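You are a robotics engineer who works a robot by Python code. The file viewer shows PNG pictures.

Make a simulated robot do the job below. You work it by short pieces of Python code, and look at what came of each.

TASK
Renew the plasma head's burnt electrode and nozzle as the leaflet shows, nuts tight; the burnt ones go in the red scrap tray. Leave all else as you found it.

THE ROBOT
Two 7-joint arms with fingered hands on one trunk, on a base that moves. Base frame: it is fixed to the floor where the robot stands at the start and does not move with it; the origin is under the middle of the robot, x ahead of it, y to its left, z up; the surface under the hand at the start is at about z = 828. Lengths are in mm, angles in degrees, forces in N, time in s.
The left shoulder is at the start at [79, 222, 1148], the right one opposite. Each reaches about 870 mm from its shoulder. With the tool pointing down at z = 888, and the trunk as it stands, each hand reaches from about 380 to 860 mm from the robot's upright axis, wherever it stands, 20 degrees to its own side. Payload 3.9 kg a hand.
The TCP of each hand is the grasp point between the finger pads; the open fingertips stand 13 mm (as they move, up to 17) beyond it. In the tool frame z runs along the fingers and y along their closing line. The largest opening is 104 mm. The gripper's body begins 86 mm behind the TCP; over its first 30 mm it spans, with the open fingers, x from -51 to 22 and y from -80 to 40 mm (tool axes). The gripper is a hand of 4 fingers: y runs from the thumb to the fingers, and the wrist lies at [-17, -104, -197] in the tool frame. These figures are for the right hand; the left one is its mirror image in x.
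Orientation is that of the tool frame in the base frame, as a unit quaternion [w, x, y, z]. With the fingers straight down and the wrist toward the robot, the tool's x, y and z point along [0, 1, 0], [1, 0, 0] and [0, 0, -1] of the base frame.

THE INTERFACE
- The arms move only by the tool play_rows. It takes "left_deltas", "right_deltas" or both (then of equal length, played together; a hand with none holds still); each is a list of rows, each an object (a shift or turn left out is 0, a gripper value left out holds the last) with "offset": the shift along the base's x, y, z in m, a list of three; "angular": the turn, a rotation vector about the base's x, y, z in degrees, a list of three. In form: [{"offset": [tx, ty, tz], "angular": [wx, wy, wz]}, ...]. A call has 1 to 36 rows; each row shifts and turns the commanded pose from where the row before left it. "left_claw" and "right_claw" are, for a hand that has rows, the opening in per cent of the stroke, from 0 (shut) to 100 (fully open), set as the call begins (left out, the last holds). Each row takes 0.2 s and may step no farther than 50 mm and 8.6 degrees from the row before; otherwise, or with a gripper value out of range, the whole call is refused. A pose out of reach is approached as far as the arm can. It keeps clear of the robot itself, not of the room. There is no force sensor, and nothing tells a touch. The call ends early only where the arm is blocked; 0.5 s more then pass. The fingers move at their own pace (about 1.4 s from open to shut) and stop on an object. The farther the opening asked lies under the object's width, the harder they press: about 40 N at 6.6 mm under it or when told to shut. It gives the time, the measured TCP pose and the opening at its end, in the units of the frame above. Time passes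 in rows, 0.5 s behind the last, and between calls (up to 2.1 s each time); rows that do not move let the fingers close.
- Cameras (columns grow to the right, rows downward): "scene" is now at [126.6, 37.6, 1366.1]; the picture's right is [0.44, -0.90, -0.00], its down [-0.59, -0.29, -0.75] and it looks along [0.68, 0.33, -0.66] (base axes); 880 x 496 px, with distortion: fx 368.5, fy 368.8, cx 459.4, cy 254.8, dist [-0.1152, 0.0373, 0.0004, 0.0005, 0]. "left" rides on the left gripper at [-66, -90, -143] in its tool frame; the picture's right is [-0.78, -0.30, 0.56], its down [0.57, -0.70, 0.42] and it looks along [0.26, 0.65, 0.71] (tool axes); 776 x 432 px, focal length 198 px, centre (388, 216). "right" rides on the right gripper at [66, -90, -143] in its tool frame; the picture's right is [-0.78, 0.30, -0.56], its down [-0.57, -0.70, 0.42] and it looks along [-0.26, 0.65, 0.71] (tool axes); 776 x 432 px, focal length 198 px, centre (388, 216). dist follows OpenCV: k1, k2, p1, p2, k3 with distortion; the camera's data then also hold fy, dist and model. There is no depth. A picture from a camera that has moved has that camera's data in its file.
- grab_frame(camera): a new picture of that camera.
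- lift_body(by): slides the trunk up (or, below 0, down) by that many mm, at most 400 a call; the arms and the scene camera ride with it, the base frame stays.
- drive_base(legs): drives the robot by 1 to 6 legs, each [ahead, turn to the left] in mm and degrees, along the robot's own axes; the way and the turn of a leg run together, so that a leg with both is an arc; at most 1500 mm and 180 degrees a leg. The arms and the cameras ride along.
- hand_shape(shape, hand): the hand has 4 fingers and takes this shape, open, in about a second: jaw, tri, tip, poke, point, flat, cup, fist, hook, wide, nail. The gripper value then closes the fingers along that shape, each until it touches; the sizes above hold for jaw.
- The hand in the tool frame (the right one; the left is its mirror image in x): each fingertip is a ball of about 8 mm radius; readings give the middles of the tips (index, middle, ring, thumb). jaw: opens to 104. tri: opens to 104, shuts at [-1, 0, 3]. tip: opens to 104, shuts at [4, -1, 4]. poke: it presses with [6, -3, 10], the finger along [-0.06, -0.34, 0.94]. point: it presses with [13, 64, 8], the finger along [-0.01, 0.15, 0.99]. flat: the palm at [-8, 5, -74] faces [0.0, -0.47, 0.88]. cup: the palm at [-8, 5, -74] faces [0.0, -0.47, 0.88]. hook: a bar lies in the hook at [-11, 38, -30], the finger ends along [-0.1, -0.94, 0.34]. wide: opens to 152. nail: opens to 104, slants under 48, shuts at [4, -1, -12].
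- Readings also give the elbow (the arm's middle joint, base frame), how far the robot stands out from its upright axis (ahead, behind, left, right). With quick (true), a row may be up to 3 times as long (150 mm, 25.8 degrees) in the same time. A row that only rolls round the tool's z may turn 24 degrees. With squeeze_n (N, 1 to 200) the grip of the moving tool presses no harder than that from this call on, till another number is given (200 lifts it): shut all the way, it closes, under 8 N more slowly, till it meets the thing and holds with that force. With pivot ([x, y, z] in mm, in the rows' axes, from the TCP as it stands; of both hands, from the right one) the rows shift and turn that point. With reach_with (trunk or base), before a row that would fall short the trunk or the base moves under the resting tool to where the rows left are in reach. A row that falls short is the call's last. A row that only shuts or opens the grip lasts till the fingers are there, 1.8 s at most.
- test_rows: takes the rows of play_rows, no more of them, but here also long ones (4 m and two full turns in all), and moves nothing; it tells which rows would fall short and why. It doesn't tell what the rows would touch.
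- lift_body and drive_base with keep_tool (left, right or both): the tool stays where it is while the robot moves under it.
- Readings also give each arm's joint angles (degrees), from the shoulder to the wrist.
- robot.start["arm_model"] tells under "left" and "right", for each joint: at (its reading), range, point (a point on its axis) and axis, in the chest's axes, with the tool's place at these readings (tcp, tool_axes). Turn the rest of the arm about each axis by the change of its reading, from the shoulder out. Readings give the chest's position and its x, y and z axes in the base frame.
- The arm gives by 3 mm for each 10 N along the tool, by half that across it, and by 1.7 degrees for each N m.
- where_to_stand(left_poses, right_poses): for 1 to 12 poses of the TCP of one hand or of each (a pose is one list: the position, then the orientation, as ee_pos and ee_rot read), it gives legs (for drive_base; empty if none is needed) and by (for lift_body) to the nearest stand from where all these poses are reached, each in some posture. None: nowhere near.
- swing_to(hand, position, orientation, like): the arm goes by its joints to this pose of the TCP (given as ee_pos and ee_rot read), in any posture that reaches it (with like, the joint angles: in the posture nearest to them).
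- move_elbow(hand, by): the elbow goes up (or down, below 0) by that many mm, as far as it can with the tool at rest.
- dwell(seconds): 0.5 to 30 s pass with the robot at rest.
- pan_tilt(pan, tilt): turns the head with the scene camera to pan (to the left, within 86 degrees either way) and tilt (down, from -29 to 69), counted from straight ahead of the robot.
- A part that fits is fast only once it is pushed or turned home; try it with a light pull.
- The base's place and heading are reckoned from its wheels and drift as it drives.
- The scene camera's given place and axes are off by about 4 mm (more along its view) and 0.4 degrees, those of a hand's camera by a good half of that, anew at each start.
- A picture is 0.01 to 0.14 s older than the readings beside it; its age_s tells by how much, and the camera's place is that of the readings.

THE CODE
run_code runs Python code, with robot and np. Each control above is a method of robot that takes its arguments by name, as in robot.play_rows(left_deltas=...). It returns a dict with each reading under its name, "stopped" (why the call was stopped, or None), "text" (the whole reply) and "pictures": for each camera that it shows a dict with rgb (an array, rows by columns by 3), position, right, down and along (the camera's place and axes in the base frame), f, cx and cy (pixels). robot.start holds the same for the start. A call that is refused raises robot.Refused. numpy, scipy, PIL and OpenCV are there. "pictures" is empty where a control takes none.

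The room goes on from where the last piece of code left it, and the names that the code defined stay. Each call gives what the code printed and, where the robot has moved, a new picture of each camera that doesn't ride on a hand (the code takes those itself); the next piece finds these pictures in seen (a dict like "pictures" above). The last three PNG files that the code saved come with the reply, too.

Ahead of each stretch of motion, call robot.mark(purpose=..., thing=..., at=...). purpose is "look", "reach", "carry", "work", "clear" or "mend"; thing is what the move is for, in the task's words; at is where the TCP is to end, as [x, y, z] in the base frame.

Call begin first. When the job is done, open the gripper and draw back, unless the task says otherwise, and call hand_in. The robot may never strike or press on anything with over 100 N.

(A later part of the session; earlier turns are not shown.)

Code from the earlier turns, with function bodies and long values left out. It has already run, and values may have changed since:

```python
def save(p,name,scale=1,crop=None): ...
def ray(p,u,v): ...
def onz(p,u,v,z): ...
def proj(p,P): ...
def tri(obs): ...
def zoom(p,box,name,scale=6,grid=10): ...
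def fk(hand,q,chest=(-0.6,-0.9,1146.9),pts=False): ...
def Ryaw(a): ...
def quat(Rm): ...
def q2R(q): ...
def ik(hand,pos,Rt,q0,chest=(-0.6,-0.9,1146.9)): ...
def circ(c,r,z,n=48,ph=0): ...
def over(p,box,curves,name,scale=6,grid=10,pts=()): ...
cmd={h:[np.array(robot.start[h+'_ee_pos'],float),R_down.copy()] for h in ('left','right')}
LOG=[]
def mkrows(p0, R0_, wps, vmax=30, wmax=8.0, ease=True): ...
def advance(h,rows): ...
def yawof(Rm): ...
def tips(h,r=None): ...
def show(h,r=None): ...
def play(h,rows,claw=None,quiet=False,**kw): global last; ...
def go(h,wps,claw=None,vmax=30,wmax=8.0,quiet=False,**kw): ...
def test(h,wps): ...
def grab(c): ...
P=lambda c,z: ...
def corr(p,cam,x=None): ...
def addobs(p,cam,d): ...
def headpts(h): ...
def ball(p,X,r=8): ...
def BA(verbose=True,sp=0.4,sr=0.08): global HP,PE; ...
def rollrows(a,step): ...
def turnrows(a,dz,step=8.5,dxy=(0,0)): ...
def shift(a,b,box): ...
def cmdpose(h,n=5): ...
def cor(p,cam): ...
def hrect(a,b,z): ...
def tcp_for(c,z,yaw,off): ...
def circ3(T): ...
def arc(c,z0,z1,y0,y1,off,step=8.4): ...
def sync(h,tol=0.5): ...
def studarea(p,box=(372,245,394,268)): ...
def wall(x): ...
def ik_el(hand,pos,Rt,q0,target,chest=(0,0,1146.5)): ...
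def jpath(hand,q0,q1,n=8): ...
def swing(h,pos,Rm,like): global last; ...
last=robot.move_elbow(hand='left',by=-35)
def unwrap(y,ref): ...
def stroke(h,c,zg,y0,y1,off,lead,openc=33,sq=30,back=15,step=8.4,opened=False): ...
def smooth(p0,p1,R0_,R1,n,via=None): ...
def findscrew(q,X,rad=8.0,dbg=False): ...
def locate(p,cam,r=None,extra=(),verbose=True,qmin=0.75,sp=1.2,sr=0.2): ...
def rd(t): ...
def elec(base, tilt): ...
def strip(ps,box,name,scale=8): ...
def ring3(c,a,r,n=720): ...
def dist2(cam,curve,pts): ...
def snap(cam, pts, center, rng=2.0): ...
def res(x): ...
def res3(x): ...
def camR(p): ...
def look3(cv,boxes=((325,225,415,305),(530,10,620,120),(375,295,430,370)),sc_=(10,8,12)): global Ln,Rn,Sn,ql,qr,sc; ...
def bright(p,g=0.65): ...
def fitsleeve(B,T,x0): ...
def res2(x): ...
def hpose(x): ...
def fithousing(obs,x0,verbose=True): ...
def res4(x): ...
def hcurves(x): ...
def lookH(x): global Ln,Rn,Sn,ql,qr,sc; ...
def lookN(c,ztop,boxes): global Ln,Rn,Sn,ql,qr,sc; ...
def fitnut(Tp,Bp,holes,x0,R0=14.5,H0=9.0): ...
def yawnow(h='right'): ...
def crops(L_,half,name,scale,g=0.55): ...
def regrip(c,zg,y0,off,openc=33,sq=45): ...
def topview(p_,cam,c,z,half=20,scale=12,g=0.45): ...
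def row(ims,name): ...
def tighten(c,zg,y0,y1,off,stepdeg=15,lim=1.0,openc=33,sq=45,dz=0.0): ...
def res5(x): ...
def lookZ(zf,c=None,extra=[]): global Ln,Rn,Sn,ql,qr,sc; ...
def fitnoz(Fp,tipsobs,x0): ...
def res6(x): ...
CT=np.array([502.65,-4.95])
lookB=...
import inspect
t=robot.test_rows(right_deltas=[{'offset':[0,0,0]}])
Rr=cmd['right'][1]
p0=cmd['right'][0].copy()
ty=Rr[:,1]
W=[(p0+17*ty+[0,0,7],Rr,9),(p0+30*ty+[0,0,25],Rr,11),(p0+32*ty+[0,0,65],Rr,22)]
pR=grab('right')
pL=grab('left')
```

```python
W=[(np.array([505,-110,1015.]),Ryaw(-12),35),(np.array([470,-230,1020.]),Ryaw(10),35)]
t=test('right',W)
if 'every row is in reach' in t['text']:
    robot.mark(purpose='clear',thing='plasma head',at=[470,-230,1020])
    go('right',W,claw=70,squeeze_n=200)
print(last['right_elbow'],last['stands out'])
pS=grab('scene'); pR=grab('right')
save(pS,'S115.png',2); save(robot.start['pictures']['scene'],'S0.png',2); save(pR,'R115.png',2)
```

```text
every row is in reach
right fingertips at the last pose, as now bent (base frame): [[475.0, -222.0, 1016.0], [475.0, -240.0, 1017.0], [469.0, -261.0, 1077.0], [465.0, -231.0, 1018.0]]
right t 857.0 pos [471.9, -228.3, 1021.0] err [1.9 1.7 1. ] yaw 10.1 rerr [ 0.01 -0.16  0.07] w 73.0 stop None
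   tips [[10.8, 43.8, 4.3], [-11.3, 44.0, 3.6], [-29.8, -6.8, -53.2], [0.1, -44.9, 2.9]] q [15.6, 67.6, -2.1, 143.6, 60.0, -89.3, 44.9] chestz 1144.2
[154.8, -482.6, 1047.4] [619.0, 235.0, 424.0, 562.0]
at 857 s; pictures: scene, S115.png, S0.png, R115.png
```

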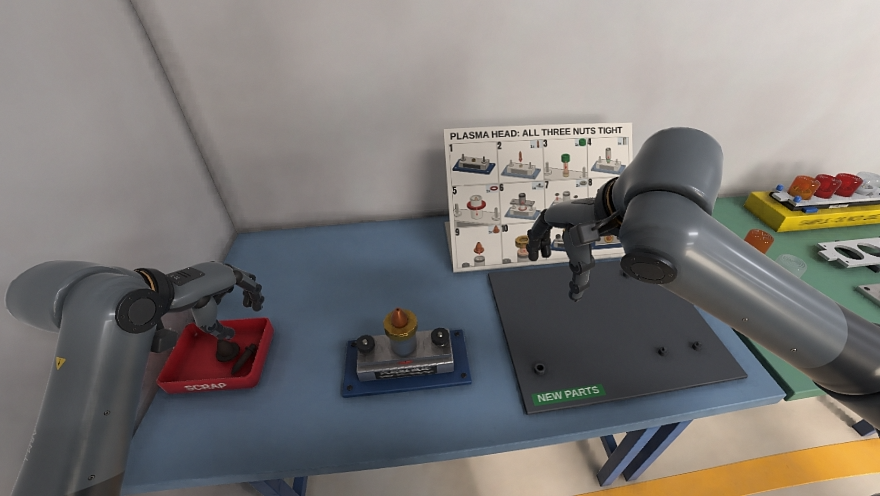

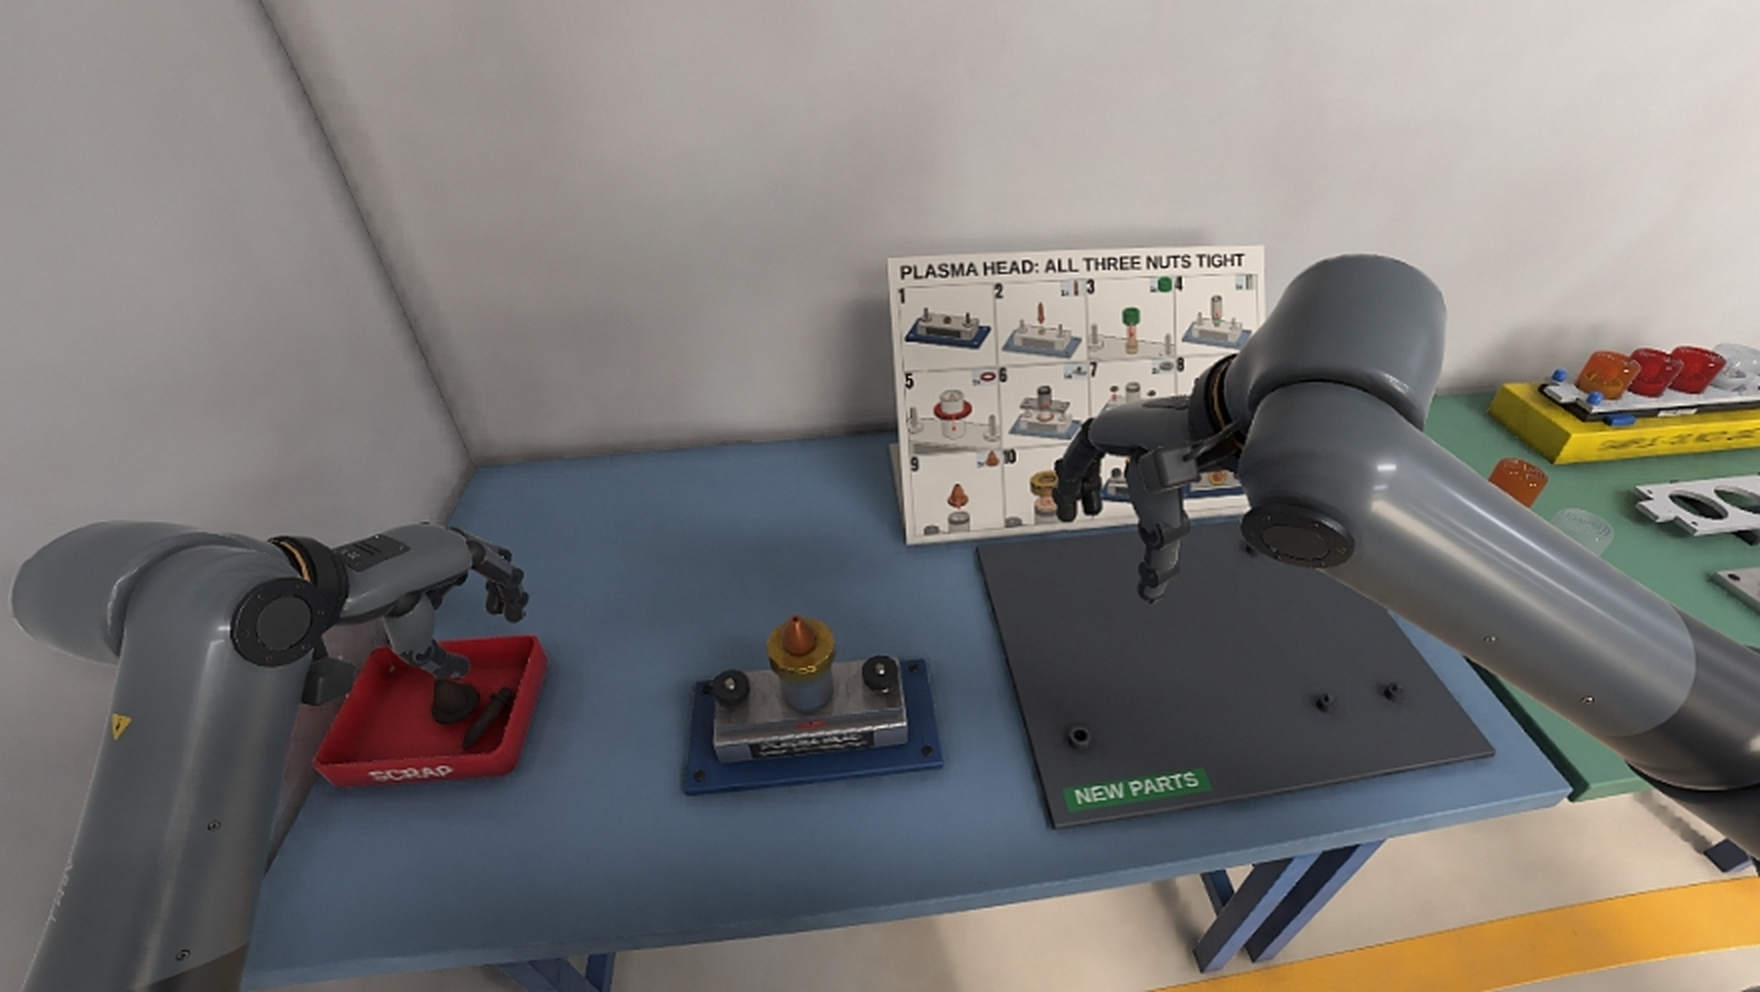

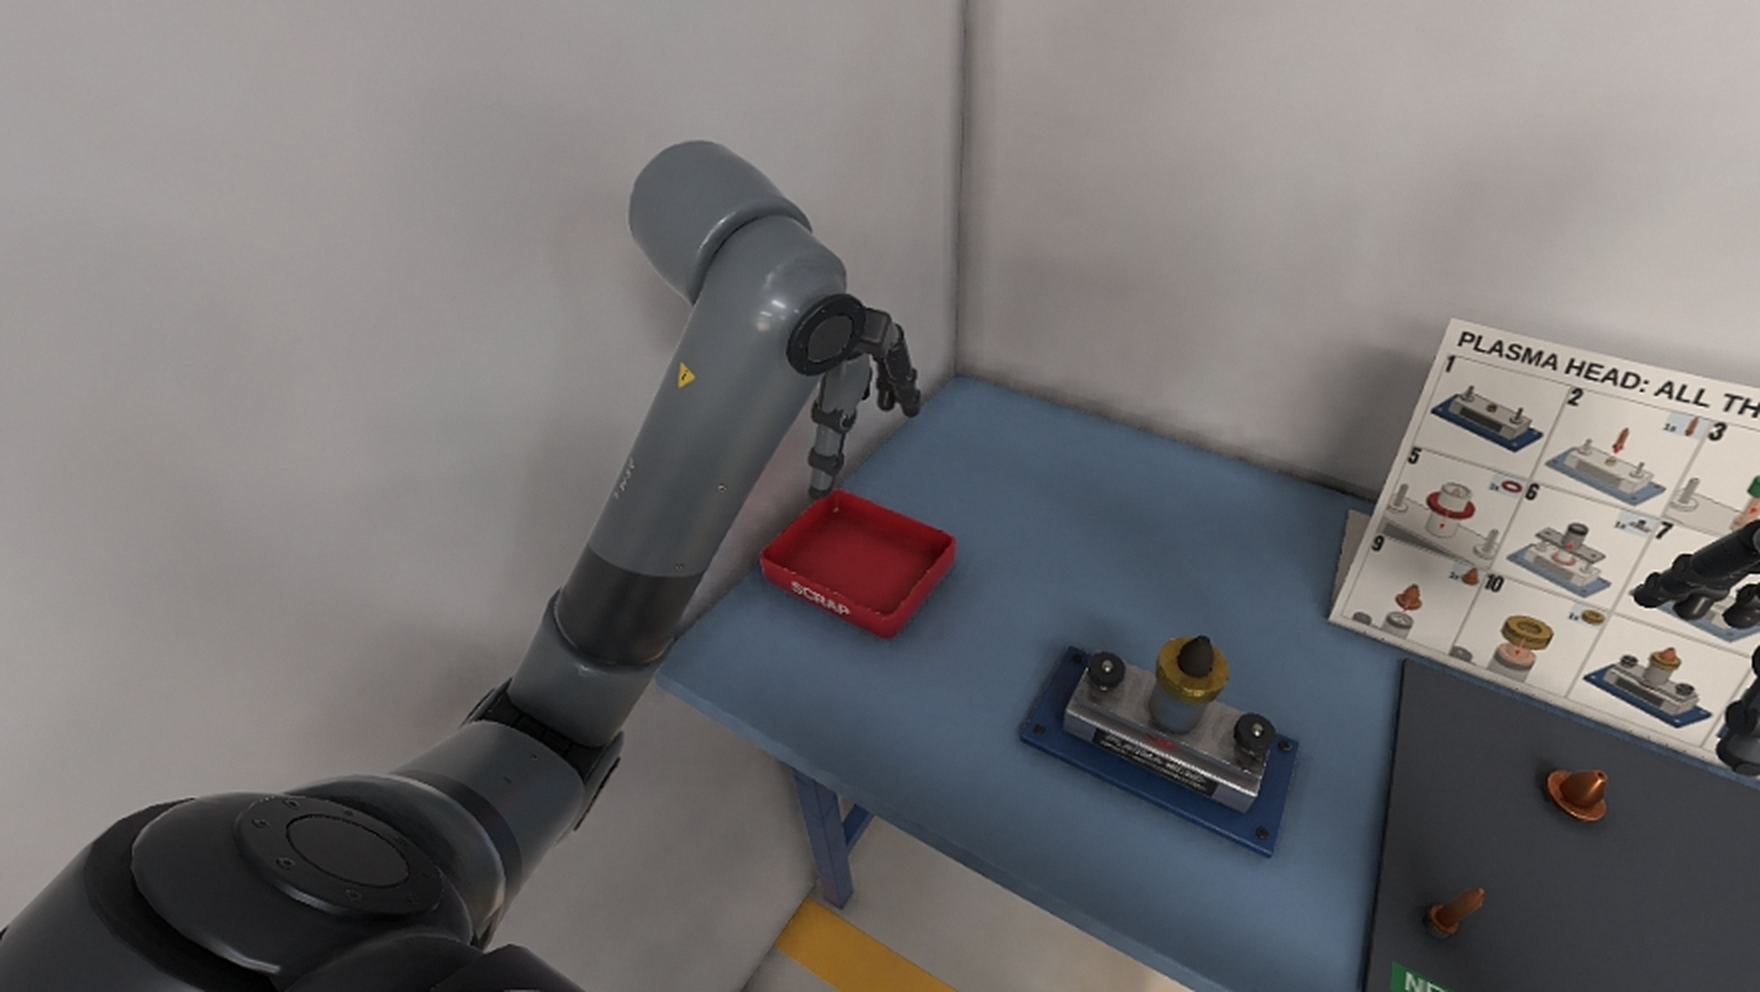

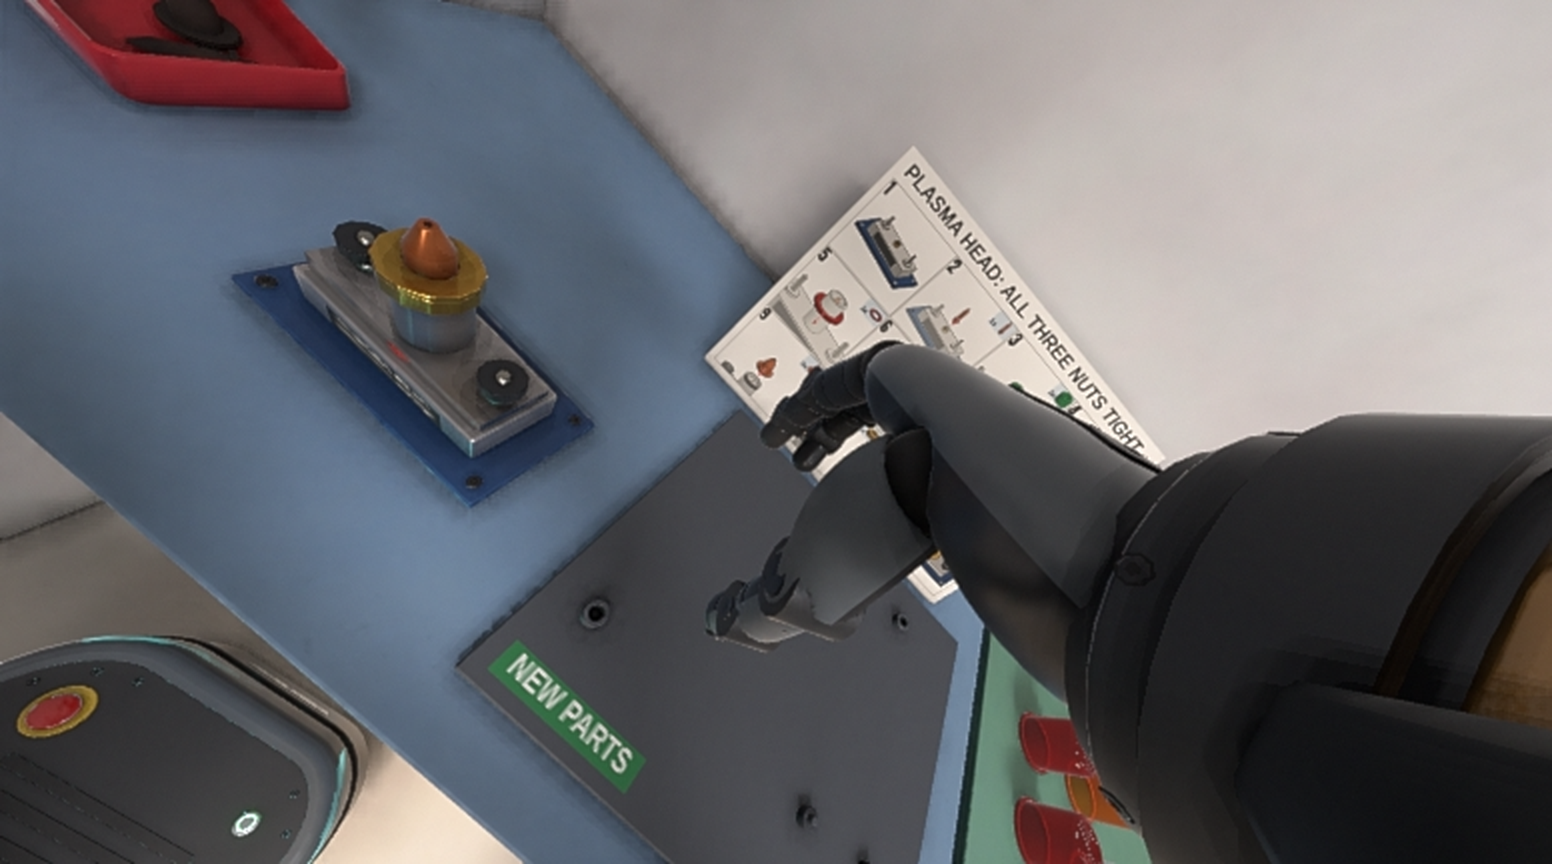

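```python
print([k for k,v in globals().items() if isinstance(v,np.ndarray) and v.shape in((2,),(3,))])
S0=robot.start['pictures']['scene']
s0=locate(S0,'scene'); s1=locate(pS,'scene'); q1=locate(pR,'right')
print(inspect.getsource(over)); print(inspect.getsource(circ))
cv=[circ(CT,25.5,932.5),circ(CT,12.5,932.5),circ(CT,25.5,919.5),circ(CT,4.5,960.3)]
over(bright(s0),(520,305,650,400),cv,'a.png',scale=9); over(bright(s1),(340,298,470,393),cv,'b.png',scale=9); over(bright(q1),(140,95,290,235),cv,'c.png',scale=7)
```

```text
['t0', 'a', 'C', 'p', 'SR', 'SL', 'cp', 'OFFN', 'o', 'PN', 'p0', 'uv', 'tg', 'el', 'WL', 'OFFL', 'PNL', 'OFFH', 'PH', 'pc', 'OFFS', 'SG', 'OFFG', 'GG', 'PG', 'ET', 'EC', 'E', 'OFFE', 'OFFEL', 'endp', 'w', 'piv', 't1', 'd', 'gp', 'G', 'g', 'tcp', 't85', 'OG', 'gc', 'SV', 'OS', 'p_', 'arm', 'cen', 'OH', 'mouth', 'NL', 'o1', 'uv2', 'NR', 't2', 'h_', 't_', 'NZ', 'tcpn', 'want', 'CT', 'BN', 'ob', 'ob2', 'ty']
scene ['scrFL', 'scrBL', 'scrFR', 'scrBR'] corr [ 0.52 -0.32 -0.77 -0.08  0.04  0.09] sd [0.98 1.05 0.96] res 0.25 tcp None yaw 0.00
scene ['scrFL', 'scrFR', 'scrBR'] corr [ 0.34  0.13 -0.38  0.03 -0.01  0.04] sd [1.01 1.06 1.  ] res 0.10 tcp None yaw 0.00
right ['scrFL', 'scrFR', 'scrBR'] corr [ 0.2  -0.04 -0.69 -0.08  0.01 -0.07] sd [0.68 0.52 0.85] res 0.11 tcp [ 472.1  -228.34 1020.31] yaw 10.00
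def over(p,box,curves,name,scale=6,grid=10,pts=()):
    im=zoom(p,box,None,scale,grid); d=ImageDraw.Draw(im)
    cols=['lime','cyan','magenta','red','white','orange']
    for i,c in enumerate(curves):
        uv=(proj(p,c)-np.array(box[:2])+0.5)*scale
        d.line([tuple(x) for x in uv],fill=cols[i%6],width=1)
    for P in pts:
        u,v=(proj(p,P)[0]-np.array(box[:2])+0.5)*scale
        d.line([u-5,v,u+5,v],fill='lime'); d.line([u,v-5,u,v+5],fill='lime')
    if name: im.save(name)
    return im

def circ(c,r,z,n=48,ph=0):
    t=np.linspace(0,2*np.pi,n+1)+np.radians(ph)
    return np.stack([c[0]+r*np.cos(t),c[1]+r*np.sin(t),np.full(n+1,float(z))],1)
at 857 s; pictures: a.png, b.png, c.png
```

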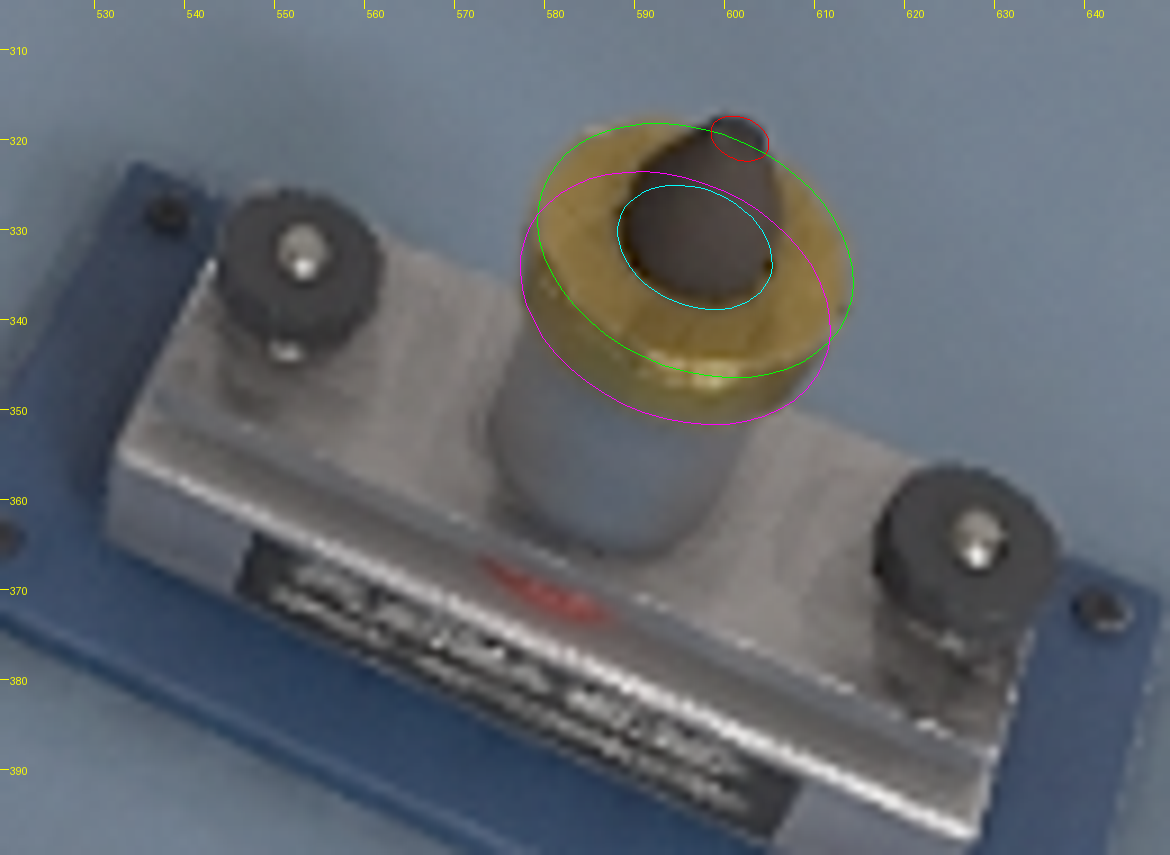

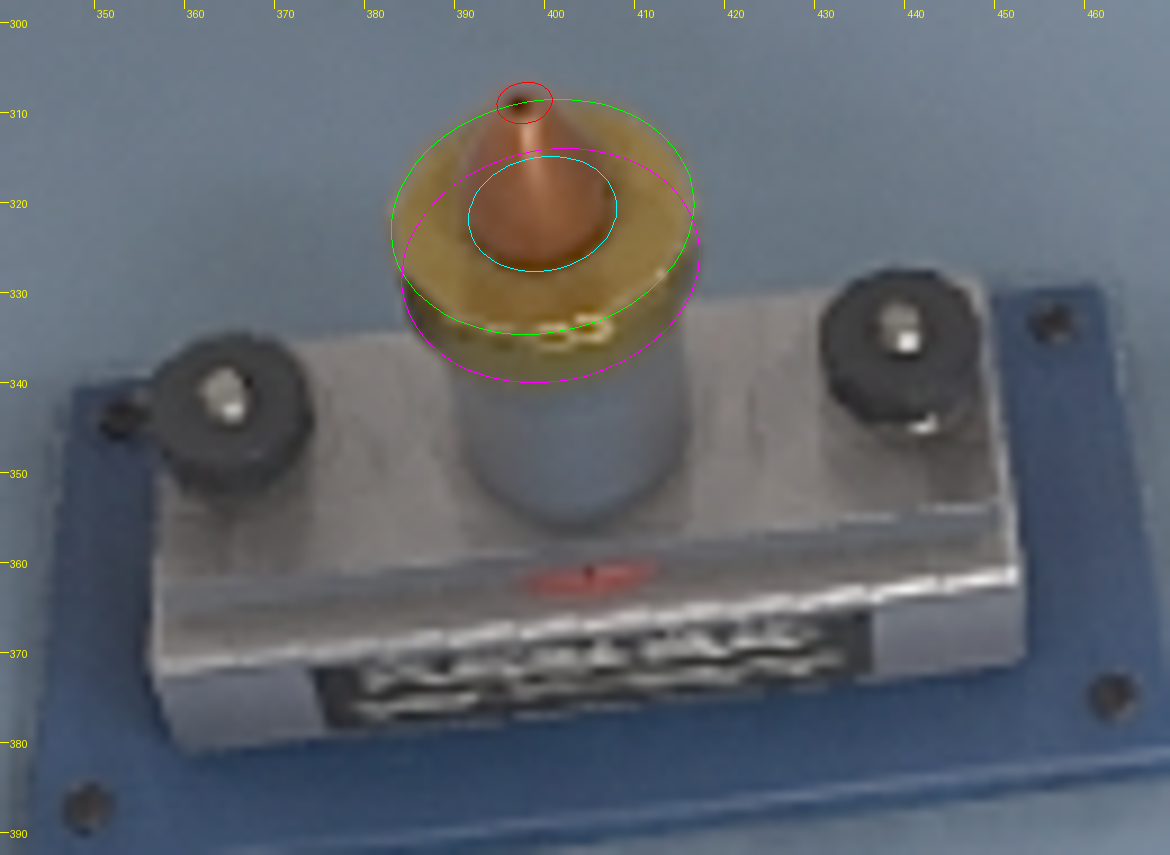

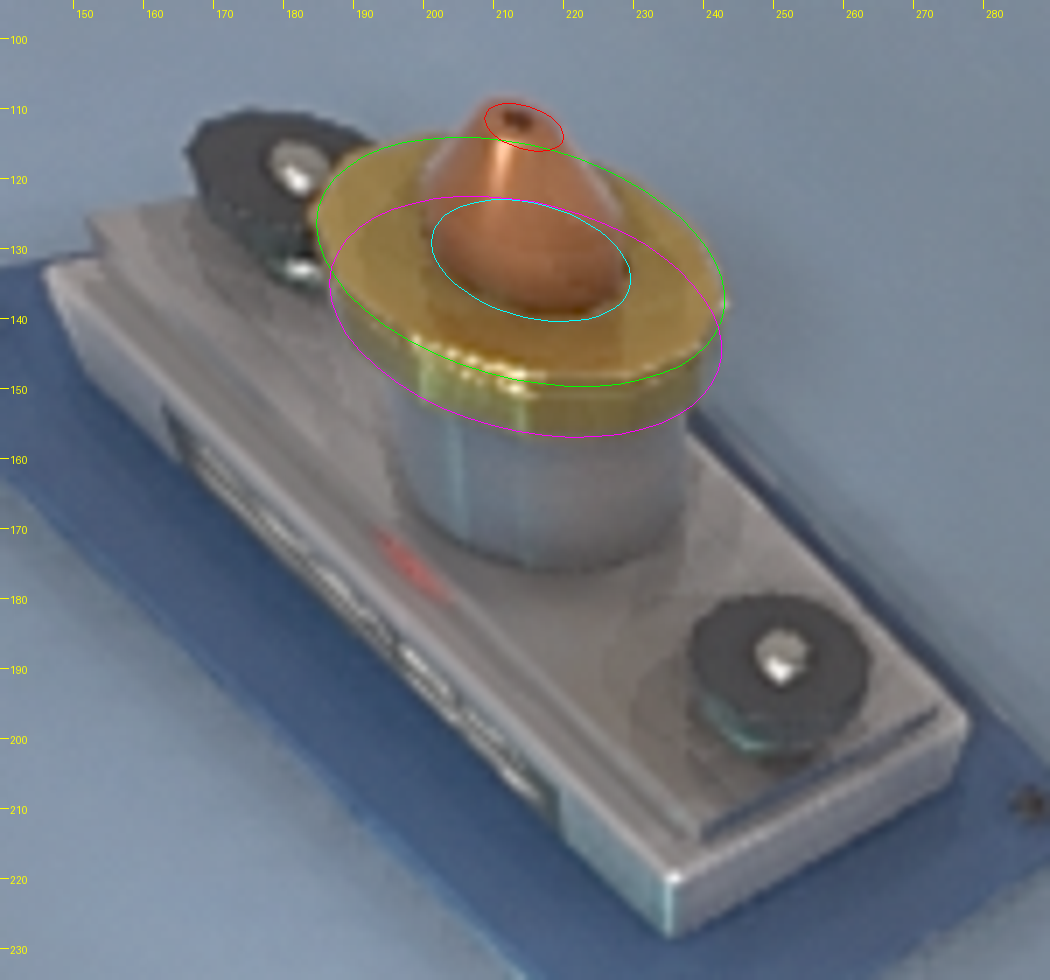

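Request:
hand_in()

```text
Handed in.
```

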